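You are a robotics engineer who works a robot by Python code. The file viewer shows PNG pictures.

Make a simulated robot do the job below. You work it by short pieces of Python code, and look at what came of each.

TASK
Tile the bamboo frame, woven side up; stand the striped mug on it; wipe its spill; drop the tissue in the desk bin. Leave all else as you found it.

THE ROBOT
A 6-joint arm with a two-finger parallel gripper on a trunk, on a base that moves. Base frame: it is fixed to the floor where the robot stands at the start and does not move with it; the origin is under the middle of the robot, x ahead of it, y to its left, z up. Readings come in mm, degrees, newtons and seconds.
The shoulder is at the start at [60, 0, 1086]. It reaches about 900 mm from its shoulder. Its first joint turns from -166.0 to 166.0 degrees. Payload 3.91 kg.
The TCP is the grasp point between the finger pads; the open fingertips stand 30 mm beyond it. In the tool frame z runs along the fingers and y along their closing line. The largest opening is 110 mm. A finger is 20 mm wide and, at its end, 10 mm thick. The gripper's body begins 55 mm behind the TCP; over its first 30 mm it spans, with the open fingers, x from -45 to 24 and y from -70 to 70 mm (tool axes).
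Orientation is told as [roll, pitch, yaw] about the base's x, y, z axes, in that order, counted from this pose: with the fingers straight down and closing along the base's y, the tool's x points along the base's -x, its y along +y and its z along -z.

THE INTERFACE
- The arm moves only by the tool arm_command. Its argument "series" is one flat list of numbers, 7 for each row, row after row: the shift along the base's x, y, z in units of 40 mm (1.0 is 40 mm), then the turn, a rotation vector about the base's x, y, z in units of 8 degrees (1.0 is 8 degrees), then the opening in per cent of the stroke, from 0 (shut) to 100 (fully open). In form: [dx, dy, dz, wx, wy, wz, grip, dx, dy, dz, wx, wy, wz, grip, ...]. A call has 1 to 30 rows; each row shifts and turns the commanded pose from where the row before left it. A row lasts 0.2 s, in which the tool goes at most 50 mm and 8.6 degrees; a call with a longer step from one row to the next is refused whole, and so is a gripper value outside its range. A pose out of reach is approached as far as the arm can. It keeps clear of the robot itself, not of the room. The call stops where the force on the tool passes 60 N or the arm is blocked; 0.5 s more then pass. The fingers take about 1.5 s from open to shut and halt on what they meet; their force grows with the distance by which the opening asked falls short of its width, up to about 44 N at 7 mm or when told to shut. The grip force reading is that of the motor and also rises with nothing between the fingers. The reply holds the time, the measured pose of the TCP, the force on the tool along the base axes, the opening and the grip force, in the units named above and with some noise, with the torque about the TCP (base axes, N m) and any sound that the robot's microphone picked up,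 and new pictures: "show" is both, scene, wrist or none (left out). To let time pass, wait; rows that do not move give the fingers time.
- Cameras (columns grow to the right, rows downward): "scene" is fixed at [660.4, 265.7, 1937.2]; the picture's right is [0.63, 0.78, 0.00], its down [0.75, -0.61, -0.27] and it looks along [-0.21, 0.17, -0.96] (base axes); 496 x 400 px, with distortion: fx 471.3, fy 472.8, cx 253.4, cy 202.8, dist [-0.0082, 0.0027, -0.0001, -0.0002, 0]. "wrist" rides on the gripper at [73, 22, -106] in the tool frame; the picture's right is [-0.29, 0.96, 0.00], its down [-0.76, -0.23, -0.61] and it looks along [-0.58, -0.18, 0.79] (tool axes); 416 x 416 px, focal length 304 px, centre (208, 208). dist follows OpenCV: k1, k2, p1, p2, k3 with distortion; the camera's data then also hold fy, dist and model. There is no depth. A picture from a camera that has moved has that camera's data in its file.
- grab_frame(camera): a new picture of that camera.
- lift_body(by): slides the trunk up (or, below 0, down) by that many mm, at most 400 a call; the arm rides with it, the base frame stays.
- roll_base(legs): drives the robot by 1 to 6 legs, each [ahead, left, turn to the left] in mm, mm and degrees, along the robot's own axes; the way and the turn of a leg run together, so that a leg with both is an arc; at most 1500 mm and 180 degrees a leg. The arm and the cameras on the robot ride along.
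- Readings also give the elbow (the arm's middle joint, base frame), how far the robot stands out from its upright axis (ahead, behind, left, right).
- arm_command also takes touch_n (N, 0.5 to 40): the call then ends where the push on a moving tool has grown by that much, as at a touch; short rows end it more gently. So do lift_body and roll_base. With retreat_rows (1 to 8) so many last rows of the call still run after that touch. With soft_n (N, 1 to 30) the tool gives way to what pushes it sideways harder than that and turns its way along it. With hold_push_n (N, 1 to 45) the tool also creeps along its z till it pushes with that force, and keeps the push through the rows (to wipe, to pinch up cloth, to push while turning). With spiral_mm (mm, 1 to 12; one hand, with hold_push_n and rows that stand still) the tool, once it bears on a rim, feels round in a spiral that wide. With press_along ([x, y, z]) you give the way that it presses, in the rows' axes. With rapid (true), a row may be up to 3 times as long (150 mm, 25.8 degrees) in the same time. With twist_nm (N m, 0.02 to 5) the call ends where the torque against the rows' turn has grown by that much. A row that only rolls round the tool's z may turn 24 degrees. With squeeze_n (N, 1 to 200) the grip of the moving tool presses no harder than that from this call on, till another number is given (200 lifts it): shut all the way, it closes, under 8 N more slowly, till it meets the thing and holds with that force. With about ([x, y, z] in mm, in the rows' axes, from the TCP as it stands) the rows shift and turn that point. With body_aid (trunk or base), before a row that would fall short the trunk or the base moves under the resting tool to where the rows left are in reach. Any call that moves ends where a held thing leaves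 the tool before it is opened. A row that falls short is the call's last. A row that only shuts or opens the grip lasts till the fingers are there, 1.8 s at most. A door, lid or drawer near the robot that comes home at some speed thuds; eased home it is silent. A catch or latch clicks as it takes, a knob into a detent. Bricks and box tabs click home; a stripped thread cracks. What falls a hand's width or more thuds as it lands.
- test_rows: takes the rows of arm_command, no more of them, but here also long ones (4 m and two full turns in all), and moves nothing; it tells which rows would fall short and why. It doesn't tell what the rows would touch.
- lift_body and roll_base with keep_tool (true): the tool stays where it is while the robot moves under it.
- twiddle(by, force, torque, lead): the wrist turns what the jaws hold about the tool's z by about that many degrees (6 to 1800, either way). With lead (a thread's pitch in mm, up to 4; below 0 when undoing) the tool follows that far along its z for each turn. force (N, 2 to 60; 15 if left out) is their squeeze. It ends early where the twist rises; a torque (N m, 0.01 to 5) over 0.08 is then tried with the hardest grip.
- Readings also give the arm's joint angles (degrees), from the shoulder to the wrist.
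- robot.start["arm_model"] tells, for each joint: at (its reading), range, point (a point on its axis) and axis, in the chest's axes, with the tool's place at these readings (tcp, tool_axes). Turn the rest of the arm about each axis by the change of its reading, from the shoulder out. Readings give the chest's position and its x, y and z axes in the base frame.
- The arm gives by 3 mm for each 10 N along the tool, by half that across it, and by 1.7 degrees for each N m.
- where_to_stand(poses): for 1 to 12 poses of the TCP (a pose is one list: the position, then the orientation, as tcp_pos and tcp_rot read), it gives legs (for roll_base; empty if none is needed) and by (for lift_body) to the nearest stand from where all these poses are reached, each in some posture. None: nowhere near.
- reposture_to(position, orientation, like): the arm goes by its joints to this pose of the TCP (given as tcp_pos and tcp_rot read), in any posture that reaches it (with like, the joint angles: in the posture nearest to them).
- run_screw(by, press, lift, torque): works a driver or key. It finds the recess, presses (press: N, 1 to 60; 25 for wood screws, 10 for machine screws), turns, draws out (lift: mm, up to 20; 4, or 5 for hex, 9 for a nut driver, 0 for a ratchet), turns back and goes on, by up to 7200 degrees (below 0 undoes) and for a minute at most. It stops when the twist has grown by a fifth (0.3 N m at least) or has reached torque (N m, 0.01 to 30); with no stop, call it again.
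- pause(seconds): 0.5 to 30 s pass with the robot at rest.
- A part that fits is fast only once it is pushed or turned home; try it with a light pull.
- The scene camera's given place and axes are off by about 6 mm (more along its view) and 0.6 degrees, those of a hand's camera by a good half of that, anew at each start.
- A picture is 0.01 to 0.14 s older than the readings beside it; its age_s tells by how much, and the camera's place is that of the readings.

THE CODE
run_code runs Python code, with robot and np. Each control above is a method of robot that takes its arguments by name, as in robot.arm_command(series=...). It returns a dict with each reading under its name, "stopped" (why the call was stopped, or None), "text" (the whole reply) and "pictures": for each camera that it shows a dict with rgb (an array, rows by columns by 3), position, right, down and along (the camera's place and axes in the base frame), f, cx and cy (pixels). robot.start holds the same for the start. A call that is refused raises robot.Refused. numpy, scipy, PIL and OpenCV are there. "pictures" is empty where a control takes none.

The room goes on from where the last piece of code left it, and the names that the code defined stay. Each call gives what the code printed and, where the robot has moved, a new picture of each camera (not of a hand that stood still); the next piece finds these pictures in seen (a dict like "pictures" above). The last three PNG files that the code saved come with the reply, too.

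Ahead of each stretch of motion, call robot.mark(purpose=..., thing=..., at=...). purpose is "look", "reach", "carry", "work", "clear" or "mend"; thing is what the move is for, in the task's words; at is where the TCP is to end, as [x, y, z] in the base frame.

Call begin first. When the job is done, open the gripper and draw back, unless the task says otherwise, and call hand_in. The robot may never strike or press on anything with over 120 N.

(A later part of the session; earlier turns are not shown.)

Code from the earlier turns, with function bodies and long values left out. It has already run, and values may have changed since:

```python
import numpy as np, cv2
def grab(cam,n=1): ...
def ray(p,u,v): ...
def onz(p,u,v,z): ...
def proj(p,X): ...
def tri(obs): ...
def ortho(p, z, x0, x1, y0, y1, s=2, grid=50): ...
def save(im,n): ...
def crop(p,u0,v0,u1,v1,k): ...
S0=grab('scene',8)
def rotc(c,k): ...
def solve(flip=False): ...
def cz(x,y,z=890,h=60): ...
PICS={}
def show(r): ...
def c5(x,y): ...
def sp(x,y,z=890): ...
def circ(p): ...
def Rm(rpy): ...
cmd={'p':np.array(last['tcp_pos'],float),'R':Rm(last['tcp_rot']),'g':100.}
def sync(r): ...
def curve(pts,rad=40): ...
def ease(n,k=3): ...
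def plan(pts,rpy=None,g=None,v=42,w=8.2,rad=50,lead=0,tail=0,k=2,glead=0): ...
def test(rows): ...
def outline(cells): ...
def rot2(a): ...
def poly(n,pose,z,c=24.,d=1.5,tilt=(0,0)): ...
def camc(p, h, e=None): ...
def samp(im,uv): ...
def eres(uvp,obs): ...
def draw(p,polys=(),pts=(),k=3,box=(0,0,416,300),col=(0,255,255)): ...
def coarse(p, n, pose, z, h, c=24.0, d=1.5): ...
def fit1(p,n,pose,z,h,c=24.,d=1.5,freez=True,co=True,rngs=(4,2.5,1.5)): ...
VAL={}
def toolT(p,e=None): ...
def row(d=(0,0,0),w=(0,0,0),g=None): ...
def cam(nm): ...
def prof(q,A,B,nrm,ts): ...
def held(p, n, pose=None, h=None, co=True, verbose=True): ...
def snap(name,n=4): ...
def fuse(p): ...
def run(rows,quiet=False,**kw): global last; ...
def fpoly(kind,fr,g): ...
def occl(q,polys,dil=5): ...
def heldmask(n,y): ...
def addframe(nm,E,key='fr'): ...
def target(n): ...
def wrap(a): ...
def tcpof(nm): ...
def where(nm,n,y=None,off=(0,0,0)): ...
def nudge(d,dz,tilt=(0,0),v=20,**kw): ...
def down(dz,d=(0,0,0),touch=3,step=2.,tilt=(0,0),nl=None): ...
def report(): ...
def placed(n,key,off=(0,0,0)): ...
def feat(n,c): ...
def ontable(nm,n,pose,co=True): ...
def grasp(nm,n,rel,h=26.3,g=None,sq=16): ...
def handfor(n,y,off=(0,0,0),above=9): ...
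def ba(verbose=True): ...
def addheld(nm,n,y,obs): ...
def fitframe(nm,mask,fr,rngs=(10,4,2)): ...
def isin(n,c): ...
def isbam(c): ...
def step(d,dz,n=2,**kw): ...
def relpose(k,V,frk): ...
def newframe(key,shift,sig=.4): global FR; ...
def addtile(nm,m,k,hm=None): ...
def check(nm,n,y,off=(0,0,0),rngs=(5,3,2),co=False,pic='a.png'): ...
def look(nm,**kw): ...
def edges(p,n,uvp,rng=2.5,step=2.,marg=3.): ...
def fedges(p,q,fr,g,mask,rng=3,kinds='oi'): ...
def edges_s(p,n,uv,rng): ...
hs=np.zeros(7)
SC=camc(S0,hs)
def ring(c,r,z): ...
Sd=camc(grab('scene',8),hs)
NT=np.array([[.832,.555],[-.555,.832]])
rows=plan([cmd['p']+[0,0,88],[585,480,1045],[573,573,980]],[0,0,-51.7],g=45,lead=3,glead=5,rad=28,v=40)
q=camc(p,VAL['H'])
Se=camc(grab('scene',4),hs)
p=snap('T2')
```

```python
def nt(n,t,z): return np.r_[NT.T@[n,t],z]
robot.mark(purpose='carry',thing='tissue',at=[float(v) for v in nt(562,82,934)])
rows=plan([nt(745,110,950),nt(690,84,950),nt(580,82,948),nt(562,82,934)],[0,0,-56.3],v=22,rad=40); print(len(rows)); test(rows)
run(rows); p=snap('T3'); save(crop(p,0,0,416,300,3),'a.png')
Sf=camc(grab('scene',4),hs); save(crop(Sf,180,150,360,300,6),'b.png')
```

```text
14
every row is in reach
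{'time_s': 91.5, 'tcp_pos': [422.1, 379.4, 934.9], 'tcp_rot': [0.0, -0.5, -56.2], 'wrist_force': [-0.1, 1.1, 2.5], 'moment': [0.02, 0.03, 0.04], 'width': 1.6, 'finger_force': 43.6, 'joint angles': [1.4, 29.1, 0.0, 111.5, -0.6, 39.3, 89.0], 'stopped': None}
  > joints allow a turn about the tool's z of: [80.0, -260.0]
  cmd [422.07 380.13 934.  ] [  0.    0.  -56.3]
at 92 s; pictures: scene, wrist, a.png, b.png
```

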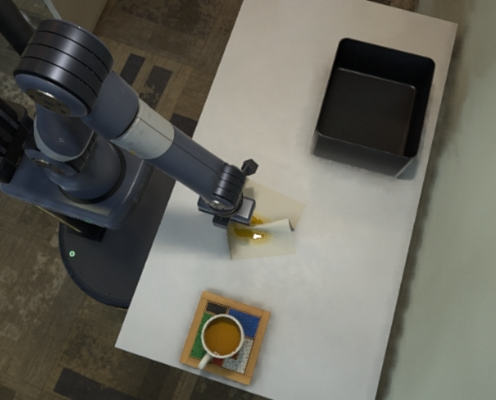

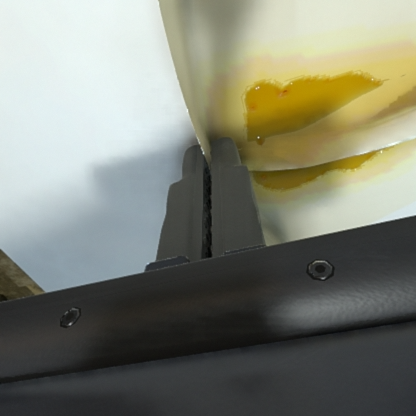

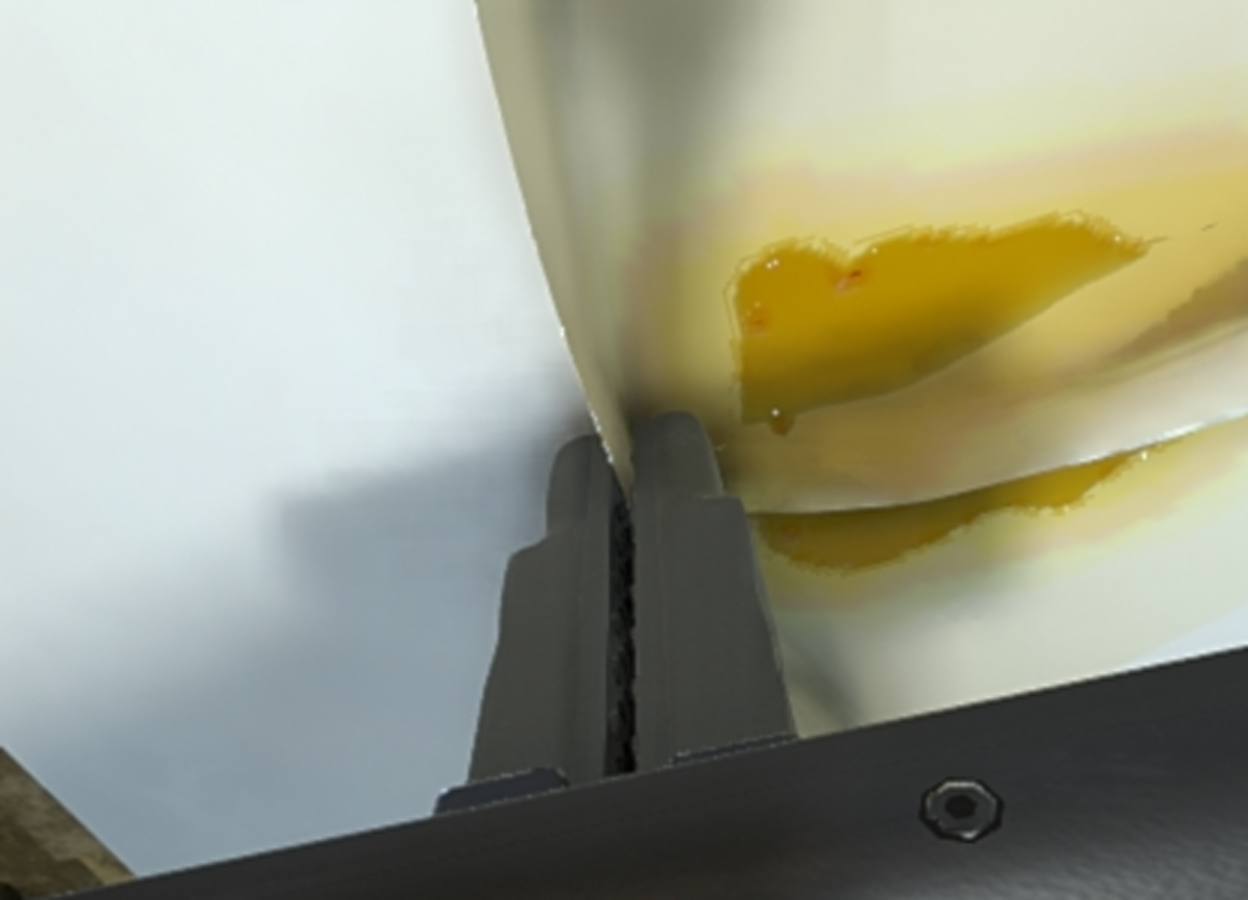

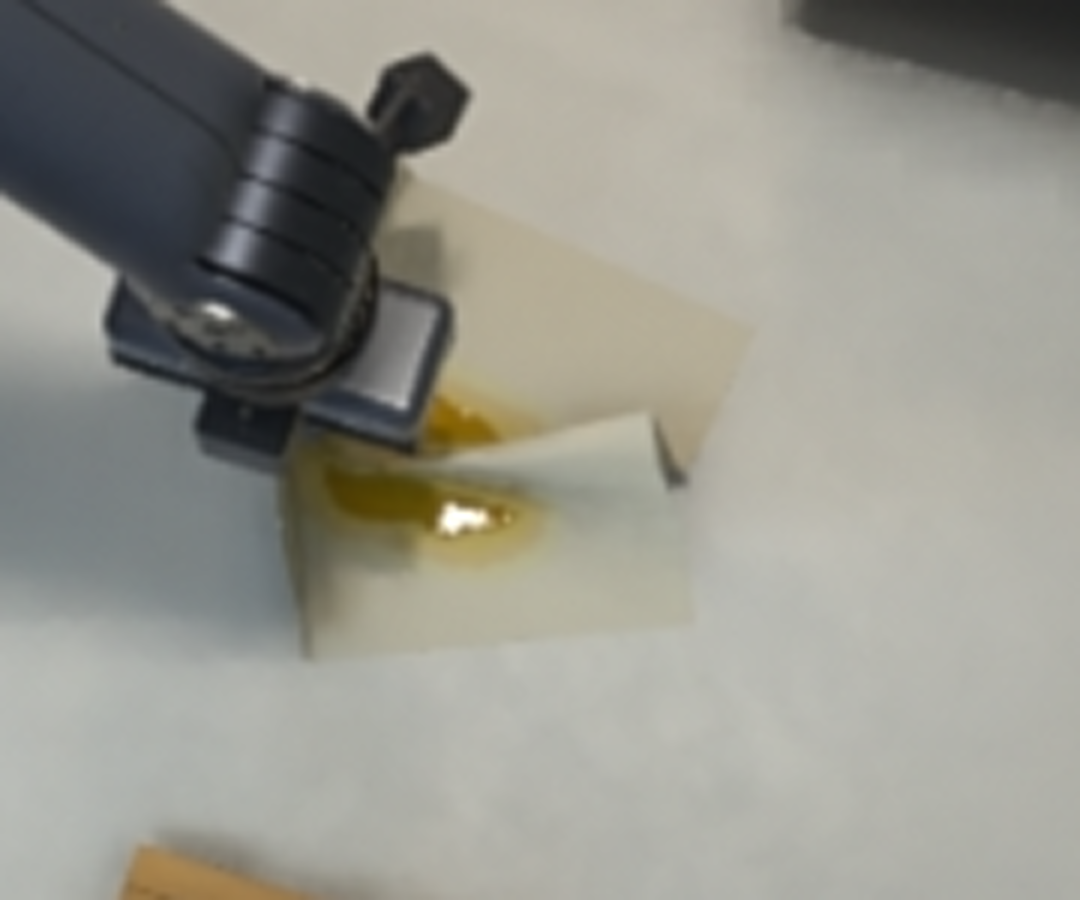

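```python
robot.mark(purpose='work',thing='spill',at=[float(v) for v in nt(562,82,934)])
last=robot.pause(seconds=3); show(last)
def views(nm):
    p=snap(nm); S=camc(grab('scene',4),hs); PICS['s'+nm]=S
    save(crop(p,0,0,416,300,3),'a.png'); save(ortho(S,901,280,680,230,580,s=3),'b.png')
views('T4')
```

```text
{'time_s': 94.9, 'tcp_pos': [422.0, 379.2, 935.0], 'tcp_rot': [-0.1, -0.5, -56.2], 'wrist_force': [0.4, 0.2, 0.6], 'moment': [-0.02, -0.03, 0.05], 'width': 1.6, 'finger_force': 44.6, 'joint angles': [1.5, 29.0, 0.0, 111.5, -0.6, 39.4, 89.0], 'stopped': None}
  > mean force: [0.2, 0.36, 1.08]
at 95 s; pictures: scene, wrist, a.png, b.png
```

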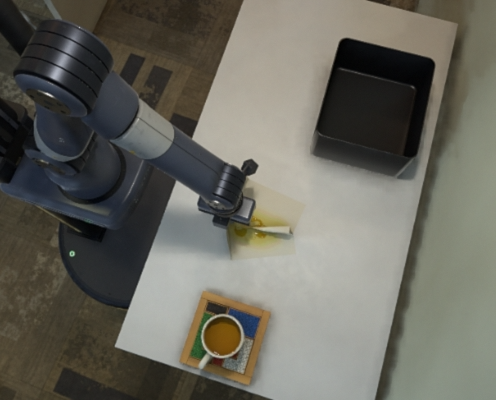

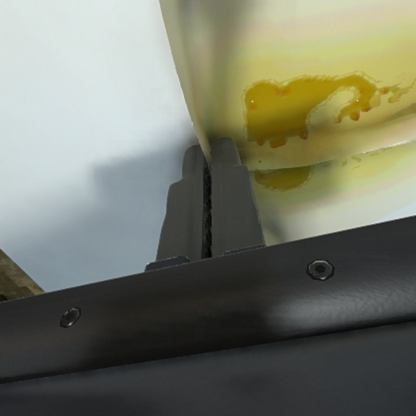

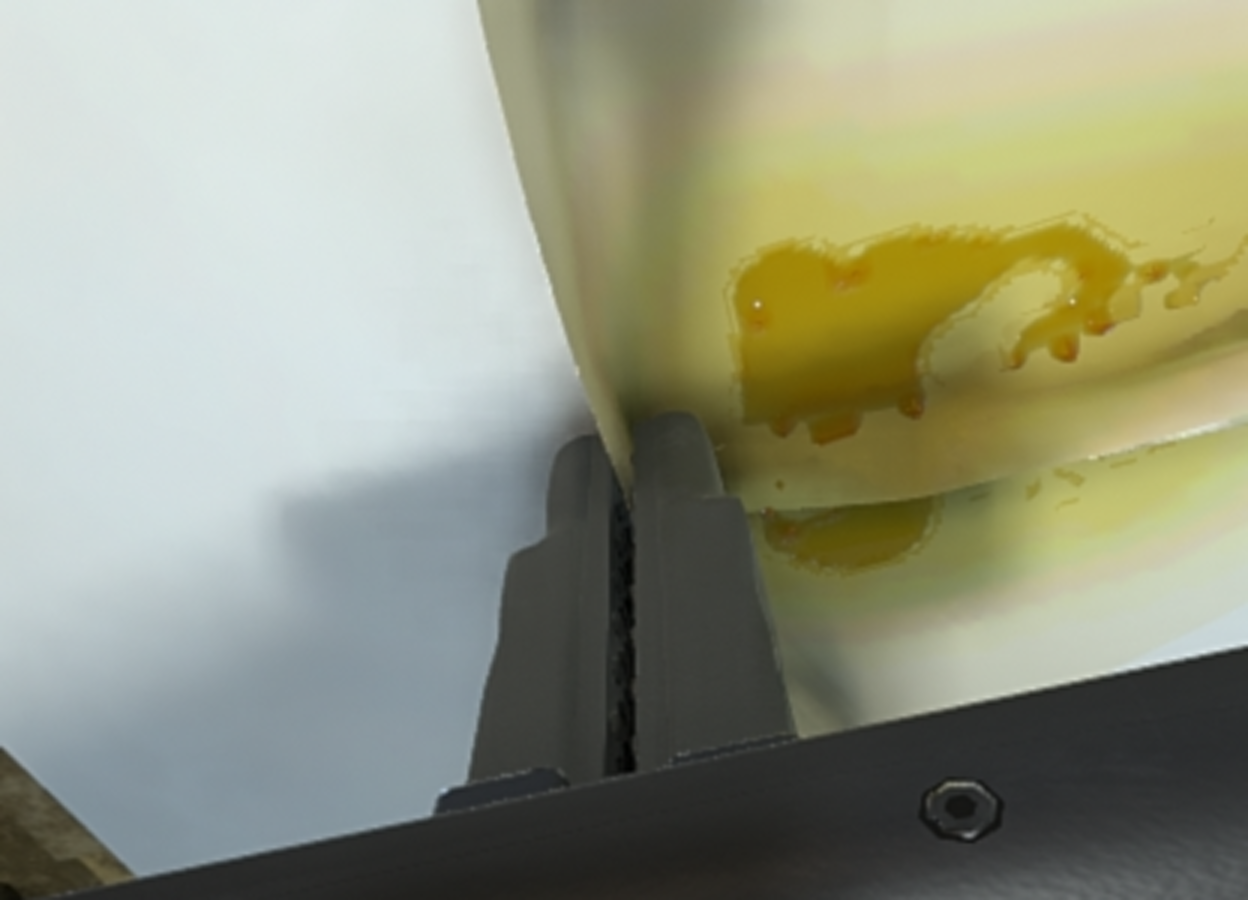

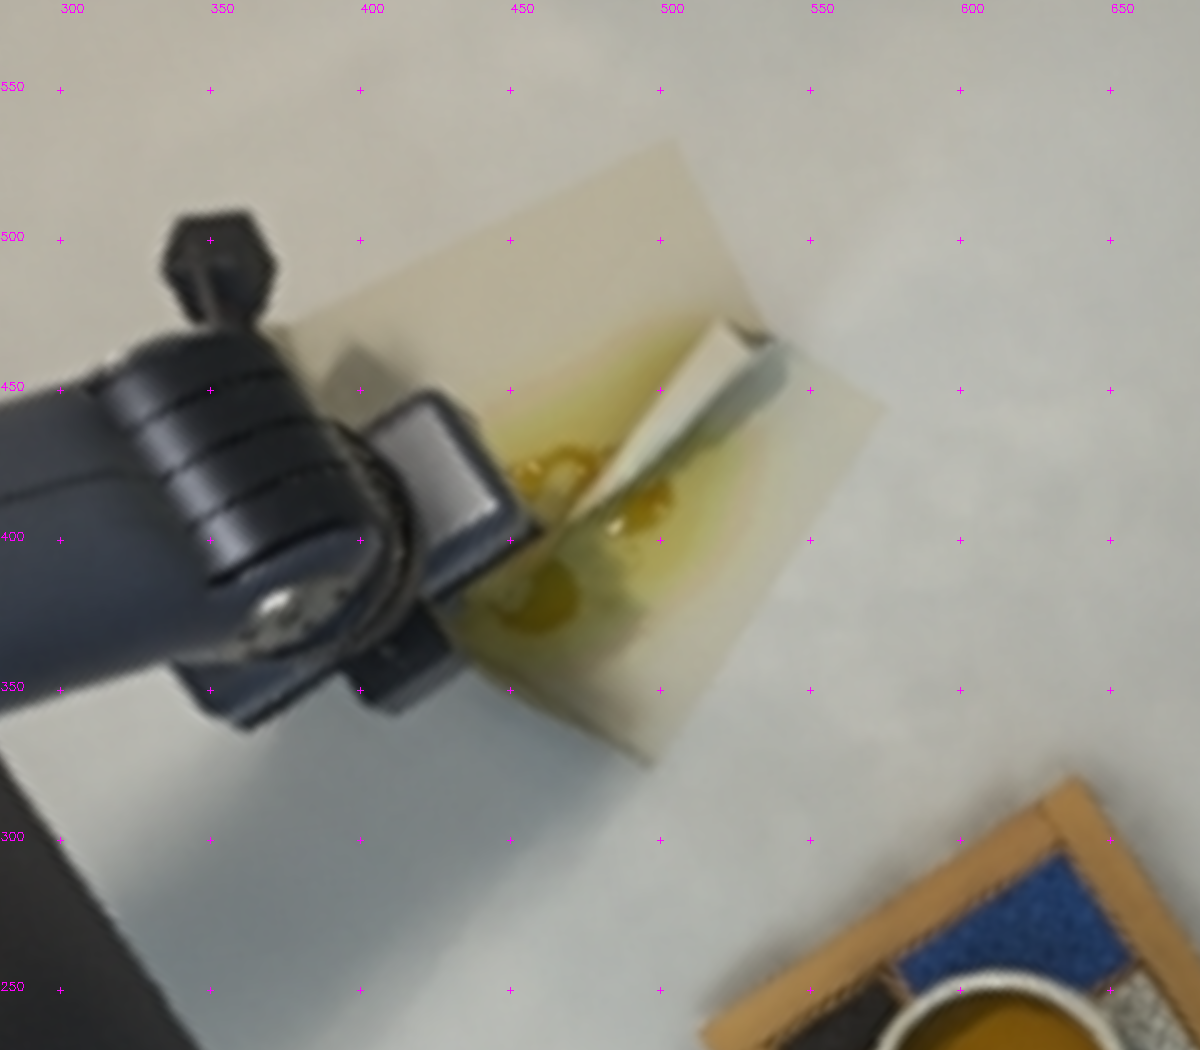

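```python
robot.mark(purpose='work',thing='spill',at=[float(v) for v in nt(540,38,934.5)])
run(plan([nt(540,38,934.5)],None,v=4.5,k=1)); views('T5')
```

```text
{'time_s': 98.3, 'tcp_pos': [427.8, 329.9, 933.5], 'tcp_rot': [-0.1, -0.4, -56.6], 'wrist_force': [0.3, -1.0, 4.0], 'moment': [-0.01, 0.01, 0.02], 'width': 1.6, 'finger_force': 43.7, 'joint angles': [9.4, 27.3, 0.0, 114.7, -0.6, 37.9, 81.5], 'stopped': None}
  > joints allow a turn about the tool's z of: [90.0, -250.0]
  cmd [428.19 331.32 934.5 ] [  0.    0.  -56.3]
at 99 s; pictures: scene, wrist, a.png, b.png
```

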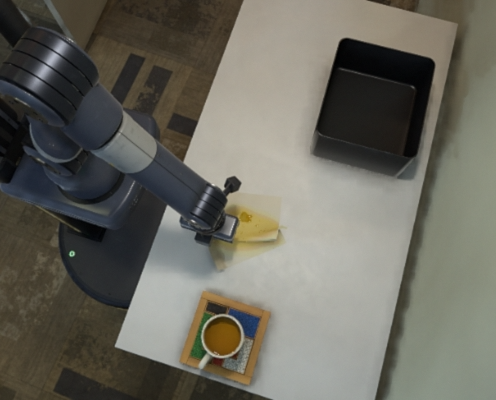

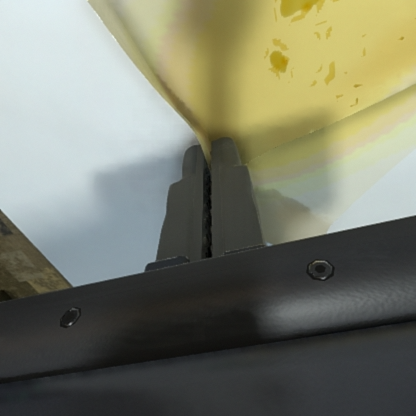

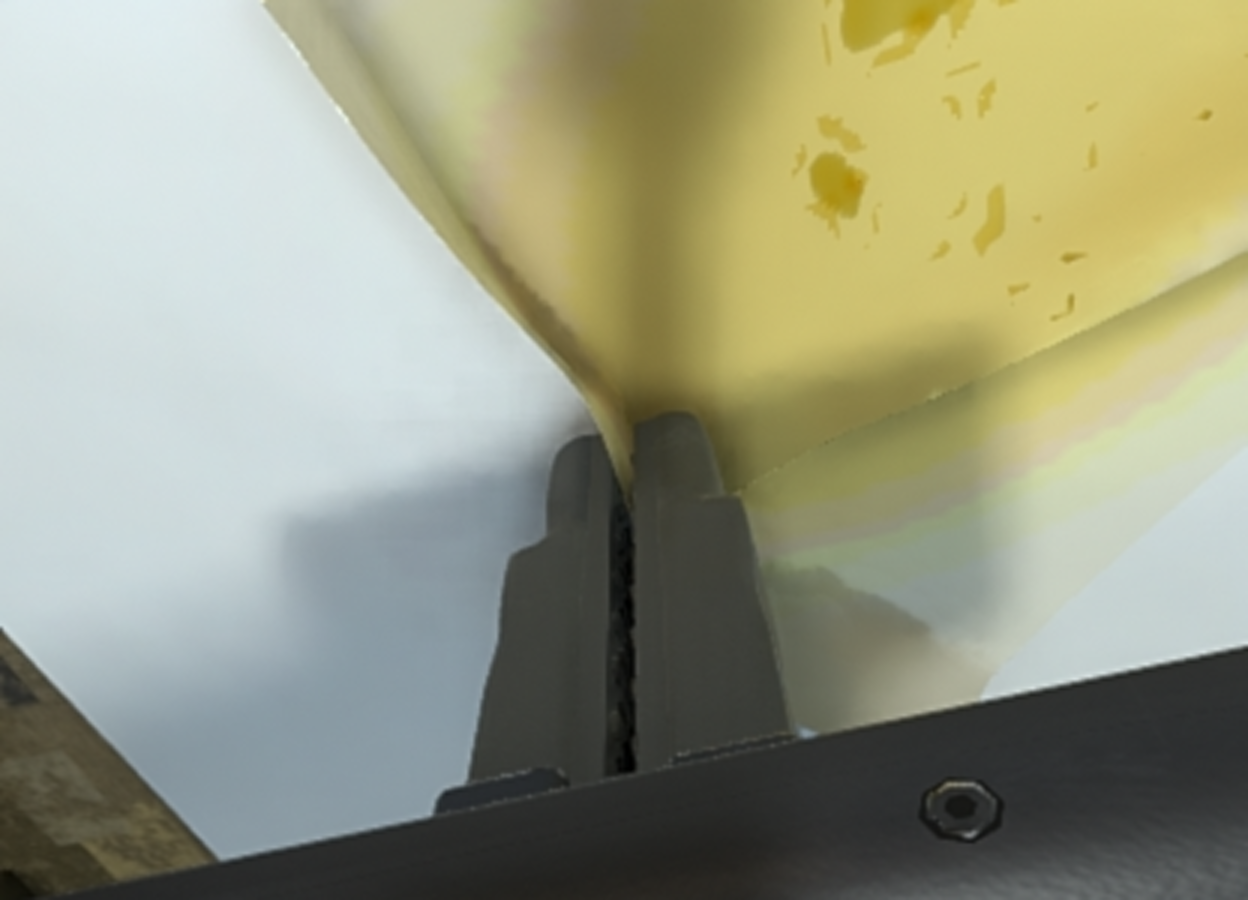

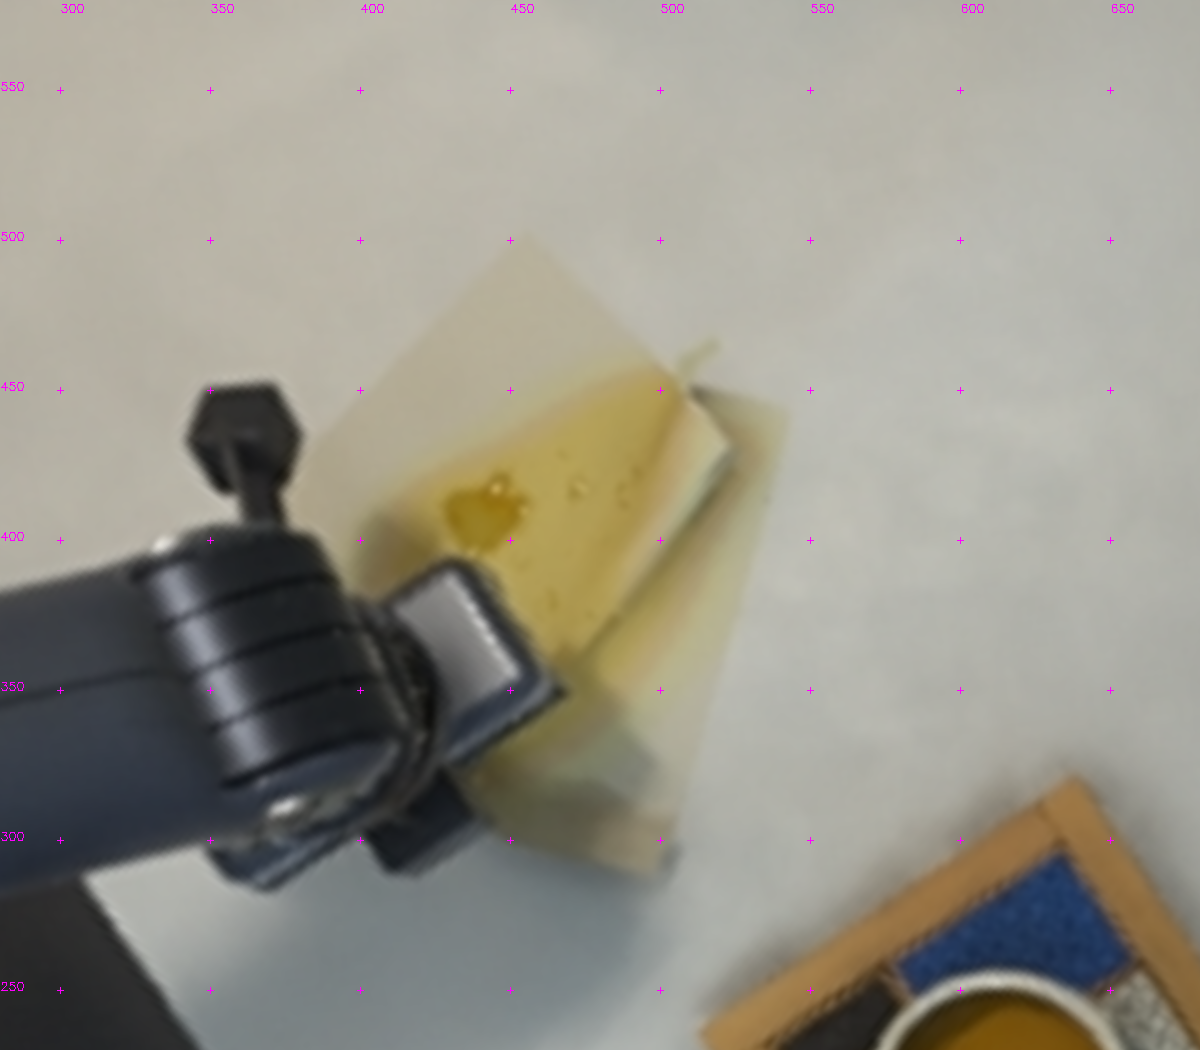

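```python
last=robot.pause(seconds=5); show(last); views('T6')
```

```text
{'time_s': 103.6, 'tcp_pos': [427.8, 329.9, 933.6], 'tcp_rot': [-0.1, -0.4, -56.6], 'wrist_force': [-0.8, -0.3, 3.5], 'moment': [-0.03, 0.04, 0.06], 'width': 1.6, 'finger_force': 43.9, 'joint angles': [9.4, 27.3, 0.0, 114.7, -0.6, 37.9, 81.6], 'stopped': None}
  > mean force: [-0.39, -0.43, 3.45]
at 104 s; pictures: scene, wrist, a.png, b.png
```

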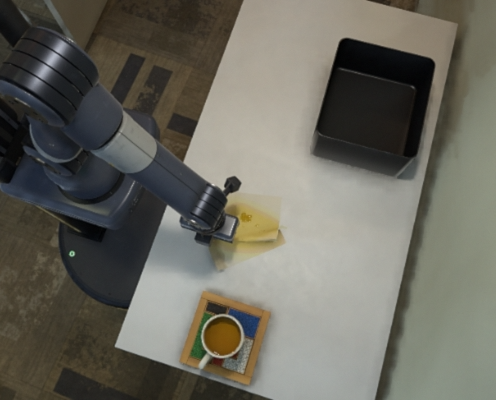

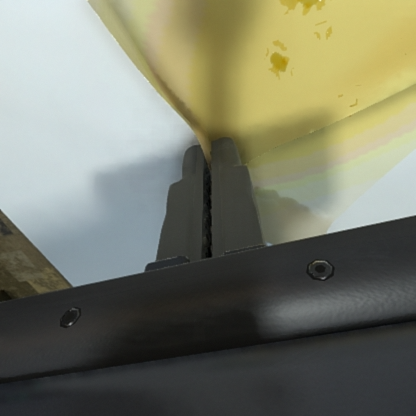

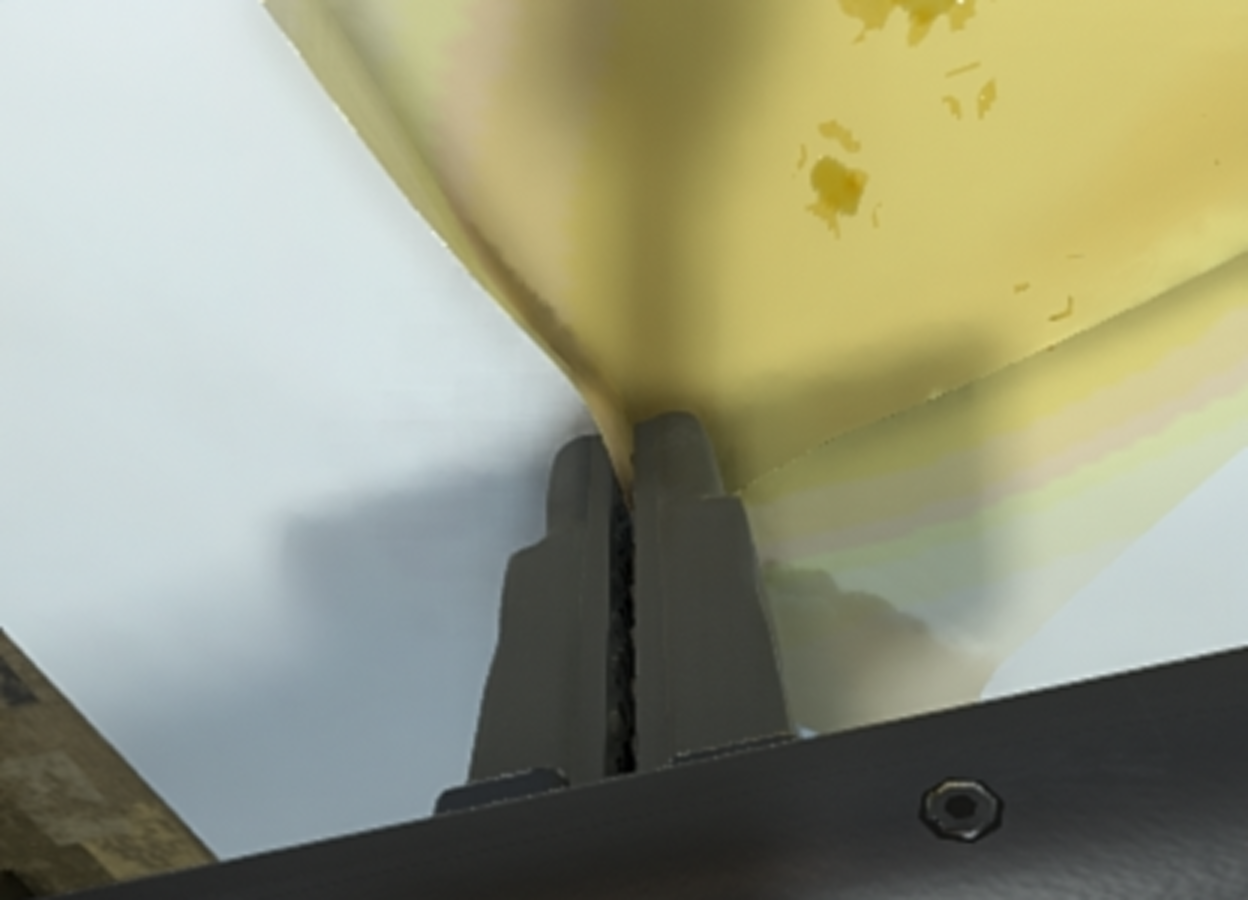

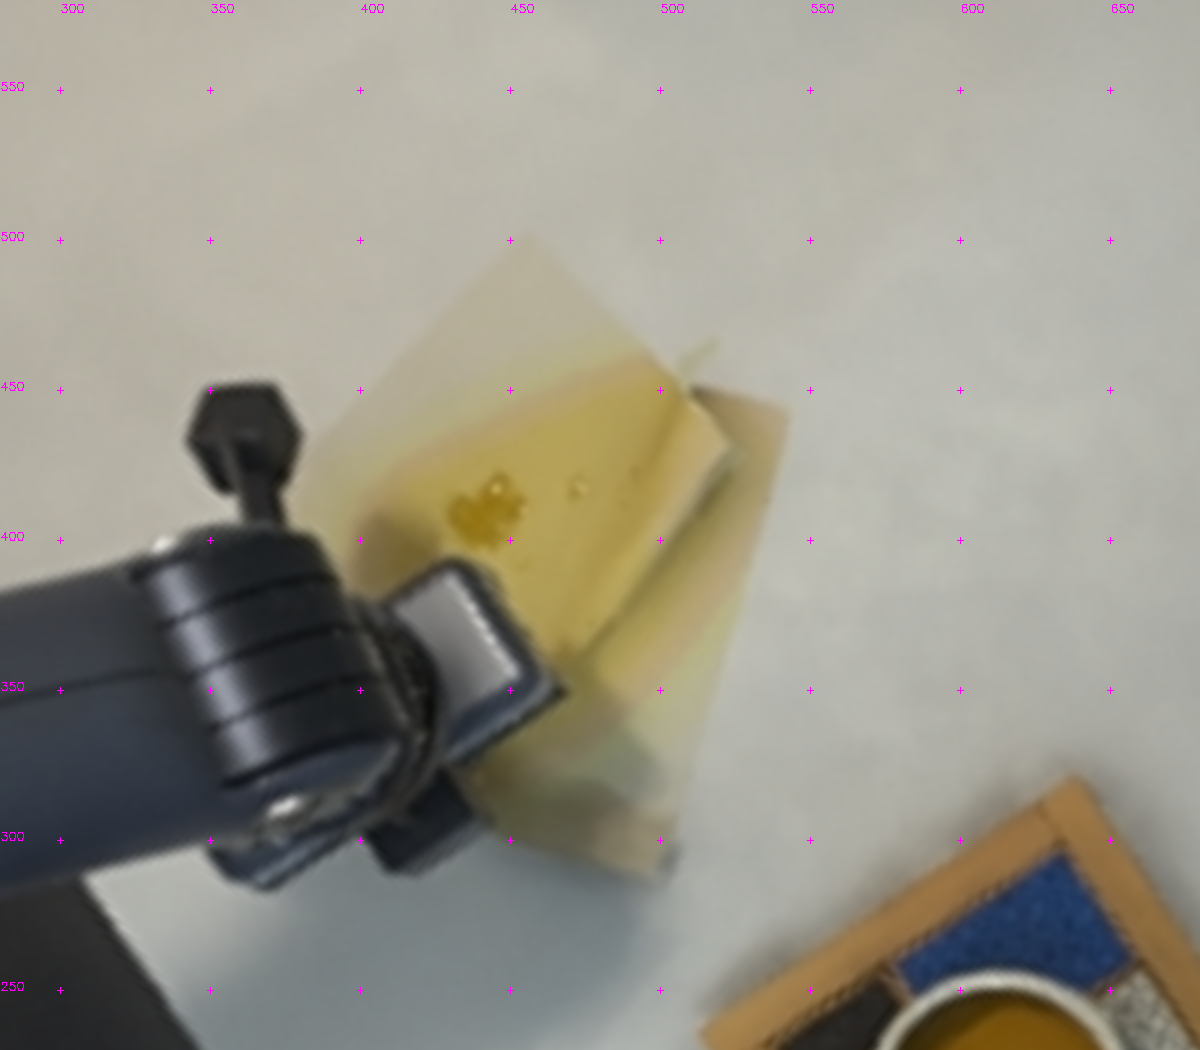

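```python
robot.mark(purpose='work',thing='spill',at=[415,270,935.5])
run(plan([[415,270,935.8]],None,v=4,k=1)); views('T7')
```

```text
{'time_s': 107.2, 'tcp_pos': [414.6, 268.7, 936.5], 'tcp_rot': [0.0, -0.4, -56.5], 'wrist_force': [1.1, 0.3, 0.4], 'moment': [0.06, -0.03, 0.02], 'width': 1.6, 'finger_force': 43.8, 'joint angles': [19.4, 23.6, 0.0, 120.6, -0.5, 35.6, 71.4], 'stopped': None}
  > joints allow a turn about the tool's z of: [100.0, -240.0]
  cmd [415.  270.  935.8] [  0.    0.  -56.3]
at 107 s; pictures: scene, wrist, a.png, b.png
```

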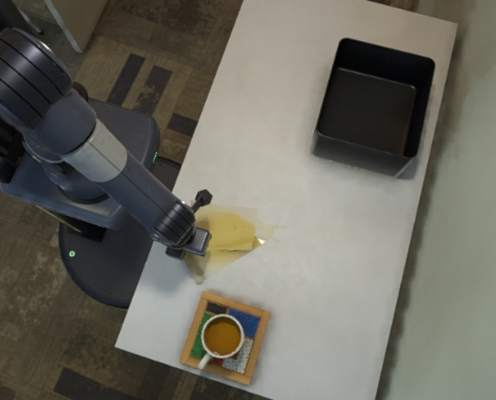

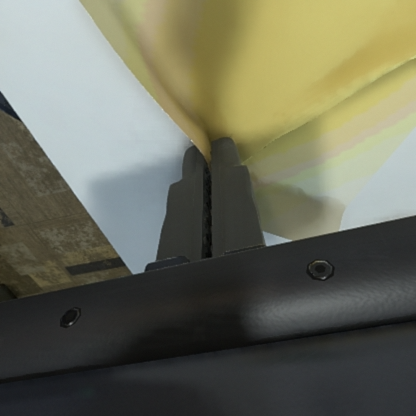

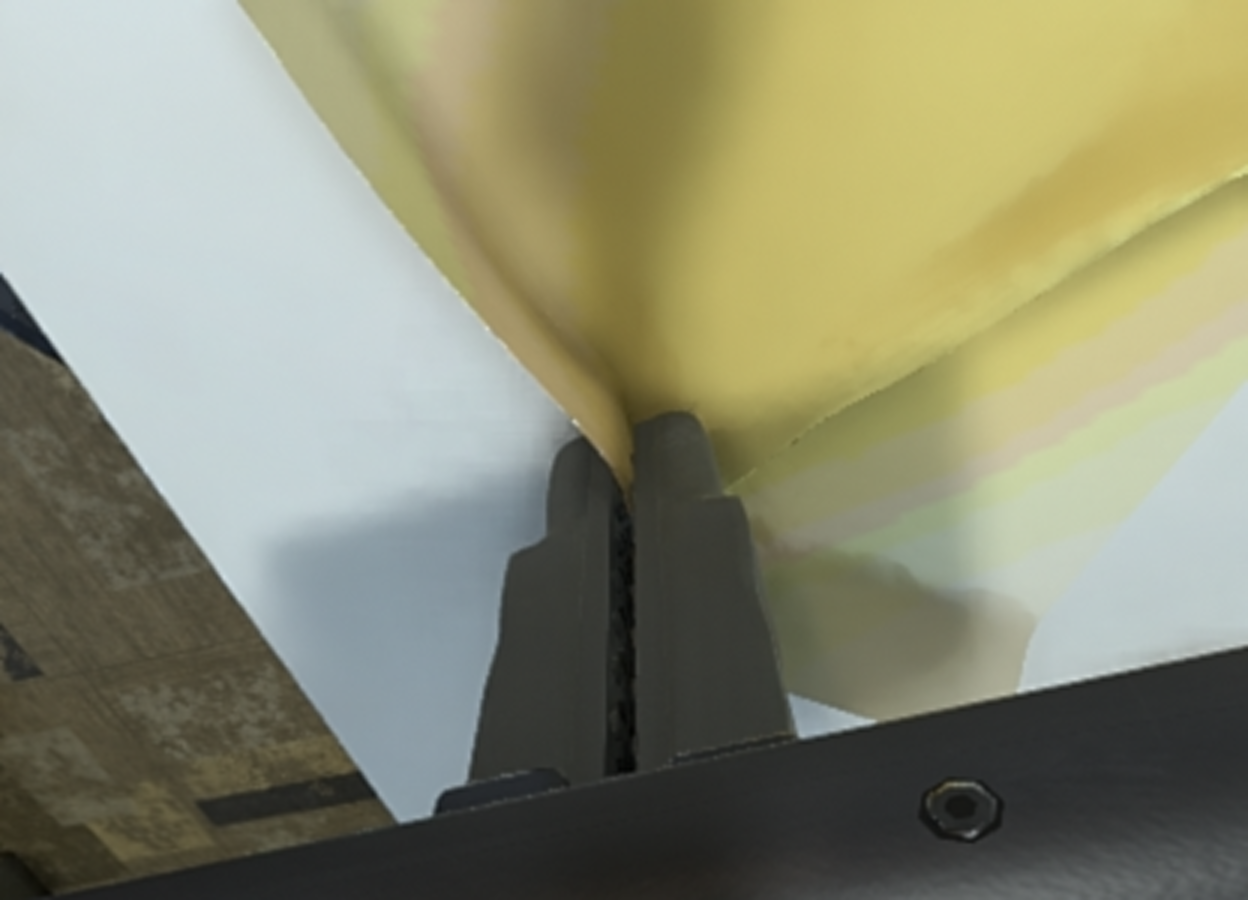

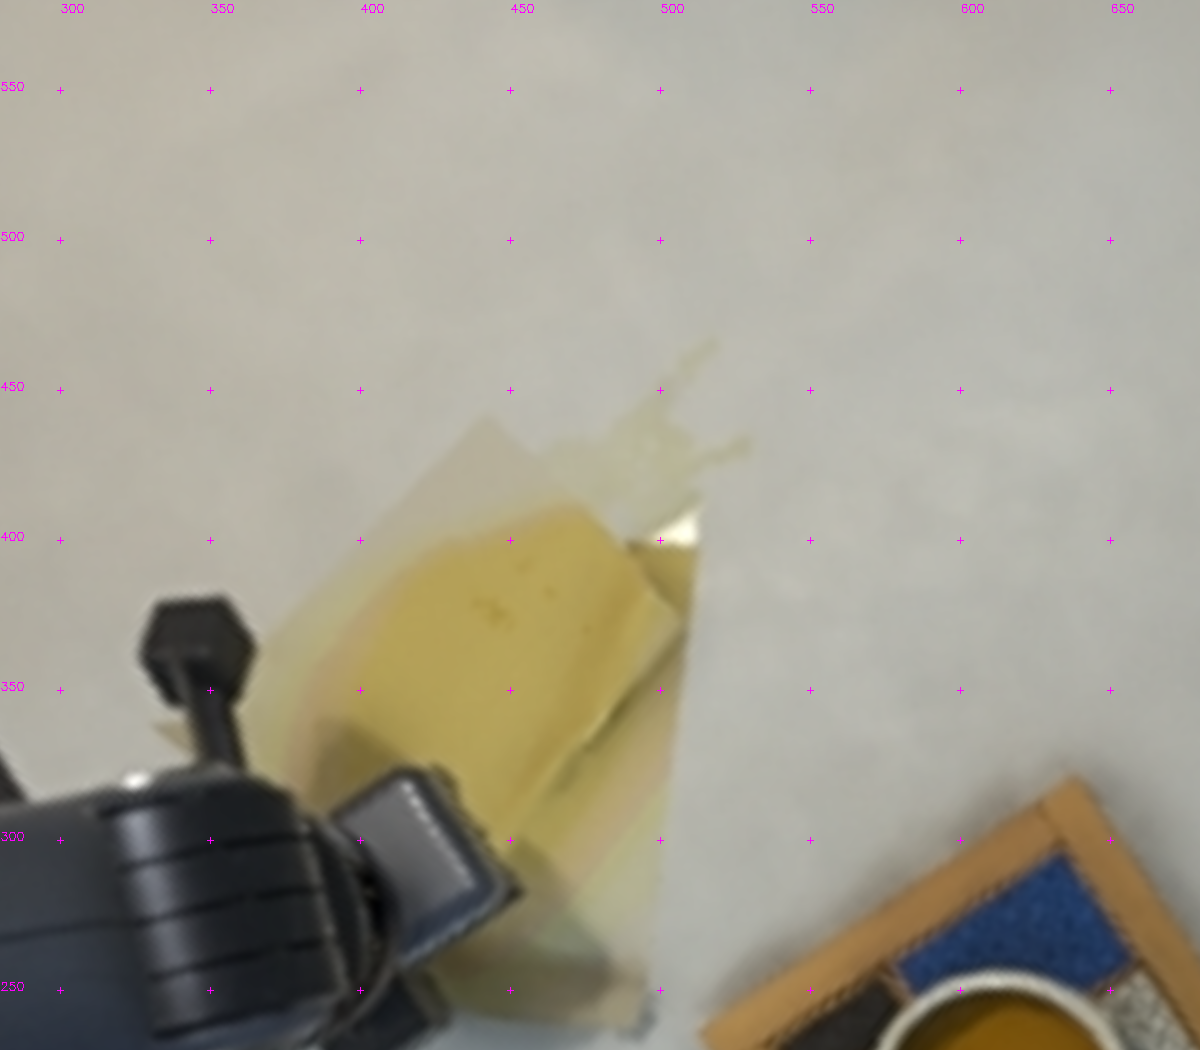

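```python
def lin(a): return (a/255.)**2.2
def film(S,box=(300,620,220,540),s=2):
    a=np.log(lin(S['f32'])[...,0]+1e-4)-np.log(lin(S['f32'])[...,2]+1e-4); b=np.log(lin(Sd['f32'])[...,0]+1e-4)-np.log(lin(Sd['f32'])[...,2]+1e-4)
    xs=np.arange(box[0],box[1],1/s); ys=np.arange(box[3],box[2],-1/s); X,Y=np.meshgrid(xs,ys); uv=proj(Sd,np.stack([X,Y,np.full_like(X,900)],-1)).astype(np.float32)
    A=cv2.remap(a.astype(np.float32),uv[...,0],uv[...,1],cv2.INTER_CUBIC); B=cv2.remap(b.astype(np.float32),uv[...,0],uv[...,1],cv2.INTER_CUBIC)
    m=(np.hypot(X-461,Y-403)>45)&(Y>330); M=np.stack([np.ones_like(X),X-450,Y-400,(X-450)**2,(Y-400)**2,(X-450)*(Y-400)],-1)
    bg=M@np.linalg.lstsq(M[m],B[m],rcond=None)[0]; D=A-bg; D-=np.median(D[(X>560)&(Y>350)]); return D,X,Y
def fimg(D,top=.6): return cv2.applyColorMap((np.clip(D/top,0,1)*255).astype(np.uint8),cv2.COLORMAP_VIRIDIS)[...,::-1]
PICS['sT7']=camc(grab('scene',12),hs)
Ds=[film(PICS[k]) for k in('sT5','sT6','sT7')]
for D,X,Y in Ds: print(D[np.hypot(X-513,Y-461)<6].mean().round(3), D[np.hypot(X-495,Y-425)<12].mean().round(3))
save(np.hstack([fimg(D[0]) for D in Ds]),'a.png')
for S in (S0,Sd,PICS['sT7']): print([samp(S['f32'],proj(Sd,np.array([[x,y,900.]])))[0].round() for x,y in[(455,402),(497,428),(470,428),(540,400),(440,340)]])
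```

```text
0.296 1.535
0.244 1.639
0.155 0.304
[array([145.,  93.,  -0.], dtype=float32), array([216., 198., 175.], dtype=float32), array([184., 164., 128.], dtype=float32), array([77., 83., 82.], dtype=float32), array([190., 189., 181.], dtype=float32)]
[array([148., 106.,  -0.], dtype=float32), array([191., 190., 181.], dtype=float32), array([147., 127.,  46.], dtype=float32), array([183., 182., 172.], dtype=float32), array([191., 191., 183.], dtype=float32)]
[array([180., 161., 100.], dtype=float32), array([184., 181., 154.], dtype=float32), array([183., 180., 156.], dtype=float32), array([186., 185., 175.], dtype=float32), array([180., 161.,  89.], dtype=float32)]
at 107 s; pictures: a.png
```

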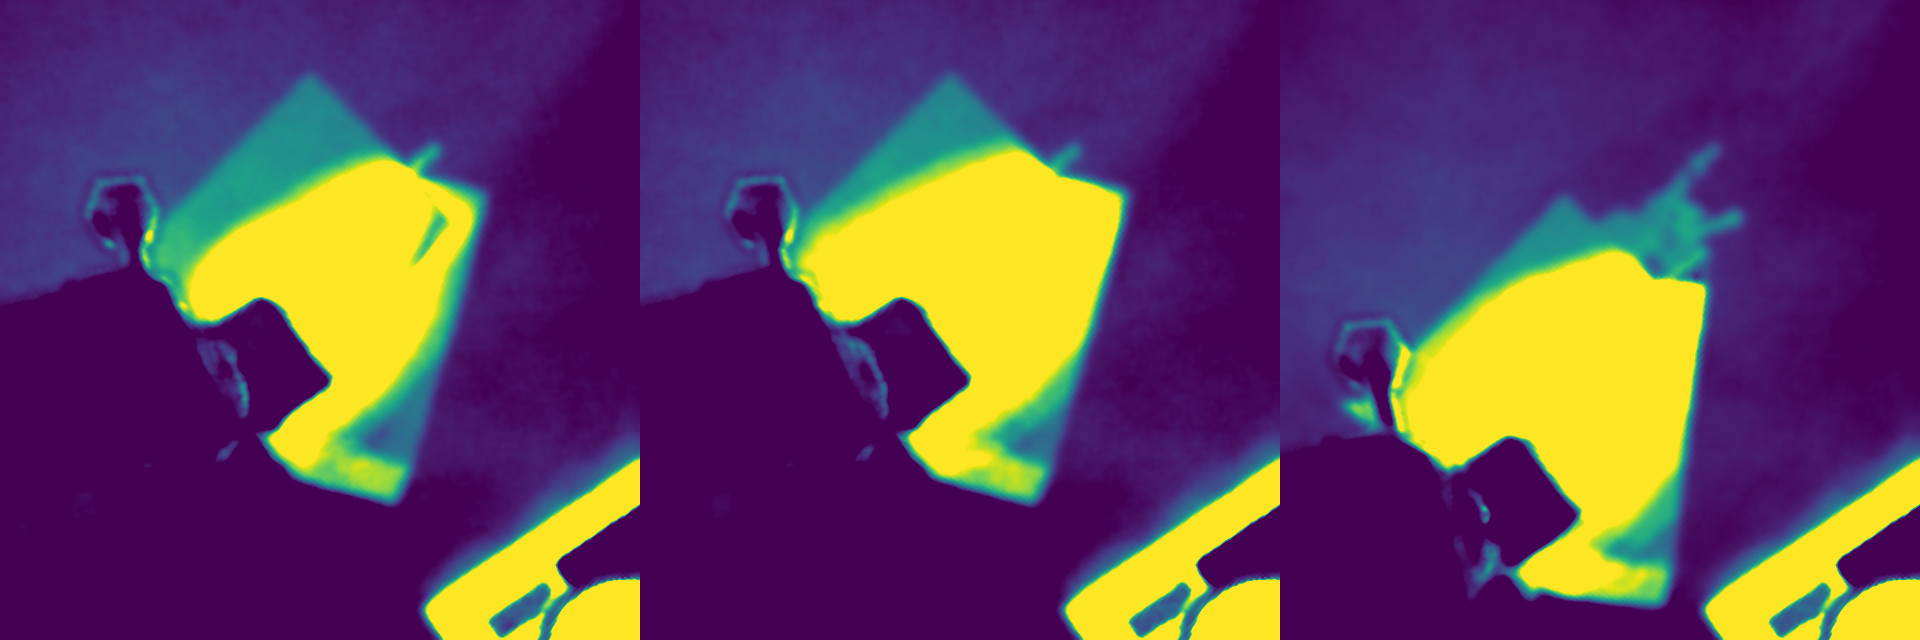

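```python
last=robot.pause(seconds=8); views('T8'); PICS['sT8']=camc(grab('scene',12),hs)
Ds=[film(PICS[k]) for k in('sT7','sT8')]
for D,X,Y in Ds: print(D[np.hypot(X-513,Y-461)<6].mean().round(3), D[np.hypot(X-495,Y-425)<12].mean().round(3))
save(np.hstack([fimg(D[0]) for D in Ds]),'a.png')
```

```text
0.155 0.304
0.09 0.171
at 115 s; pictures: scene, wrist, b.png, a.png
```

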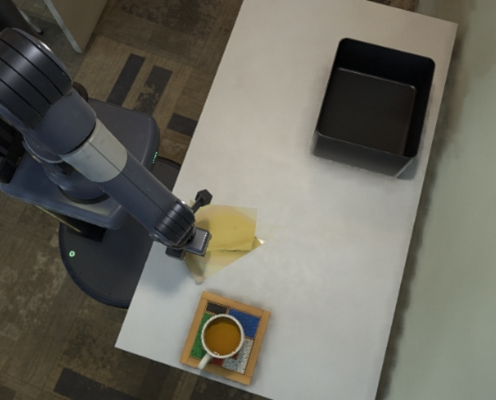

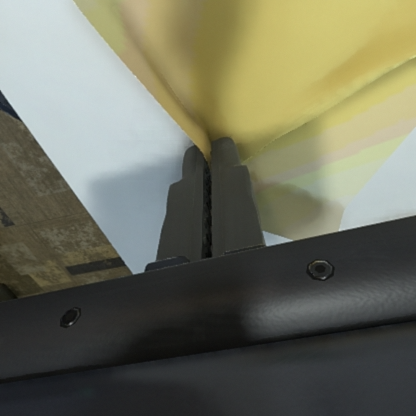

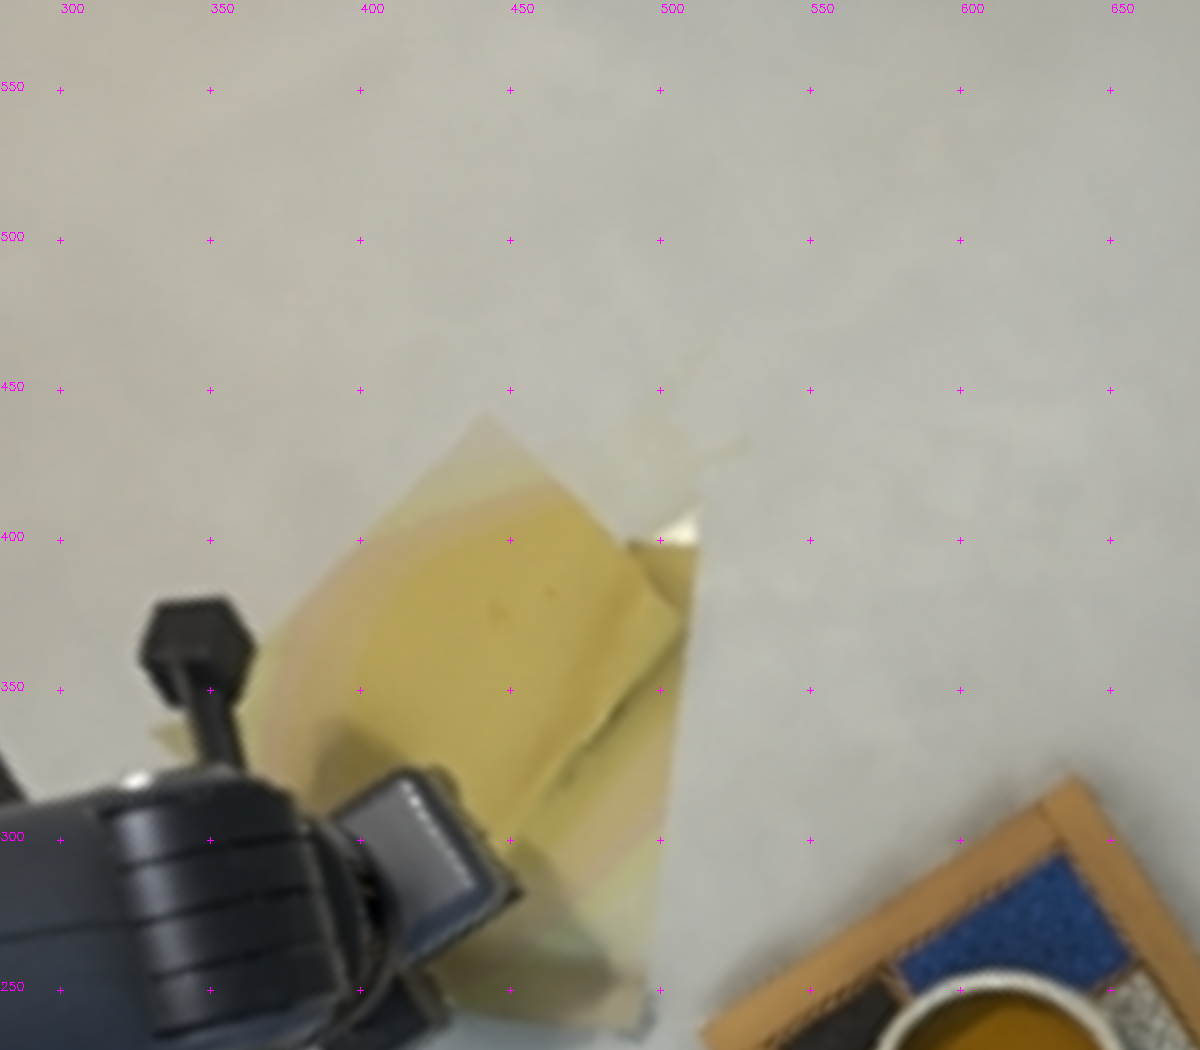

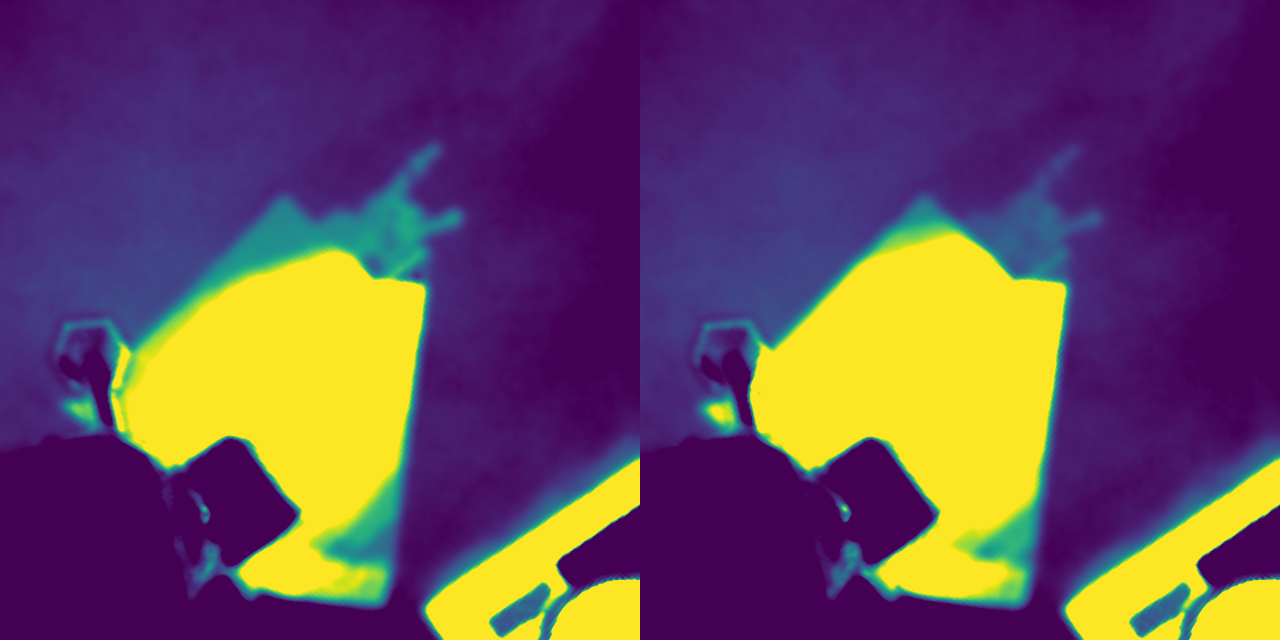

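```python
robot.mark(purpose='work',thing='spill',at=[380,262,965])
rows=plan([[392,258,940],[380,262,975]],None,v=4.5,k=1,rad=15); print(len(rows)); test(rows)
run(rows)
robot.mark(purpose='carry',thing='tissue',at=[float(v) for v in nt(785,410,1100)])
rows=plan([[382,290,1130],nt(540,220,1200)],[0,0,-40],v=30,rad=60); print(len(rows)); test(rows)
run(rows); views('T9'); PICS['sT9']=camc(grab('scene',12),hs); save(fimg(film(PICS['sT9'])[0]),'c.png')
```

```text
15
every row is in reach
{'time_s': 118.7, 'tcp_pos': [378.9, 261.5, 973.7], 'tcp_rot': [0.0, -0.4, -56.7], 'wrist_force': [0.5, 1.0, 0.1], 'moment': [0.0, 0.01, 0.03], 'width': 1.6, 'finger_force': 43.9, 'joint angles': [19.2, 12.4, 0.0, 125.0, -0.5, 42.4, 71.7], 'stopped': None}
  > joints allow a turn about the tool's z of: [100.0, -240.0]
  cmd [380. 262. 975.] [  0.    0.  -56.3]
14
every row is in reach
{'time_s': 122.6, 'tcp_pos': [327.6, 482.1, 1200.0], 'tcp_rot': [0.2, -0.4, -40.3], 'wrist_force': [0.3, -0.4, 0.2], 'moment': [0.02, 0.01, -0.05], 'width': 1.6, 'finger_force': 44.5, 'joint angles': [-21.9, 6.2, 0.0, 86.5, -0.4, 87.1, 96.0], 'stopped': None}
  > joints allow a turn about the tool's z of: [70.0, -260.0]
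  cmd [ 327.18  482.74 1200.  ] [  0.   0. -40.]
at 124 s; pictures: scene, wrist, a.png, b.png, c.png
```

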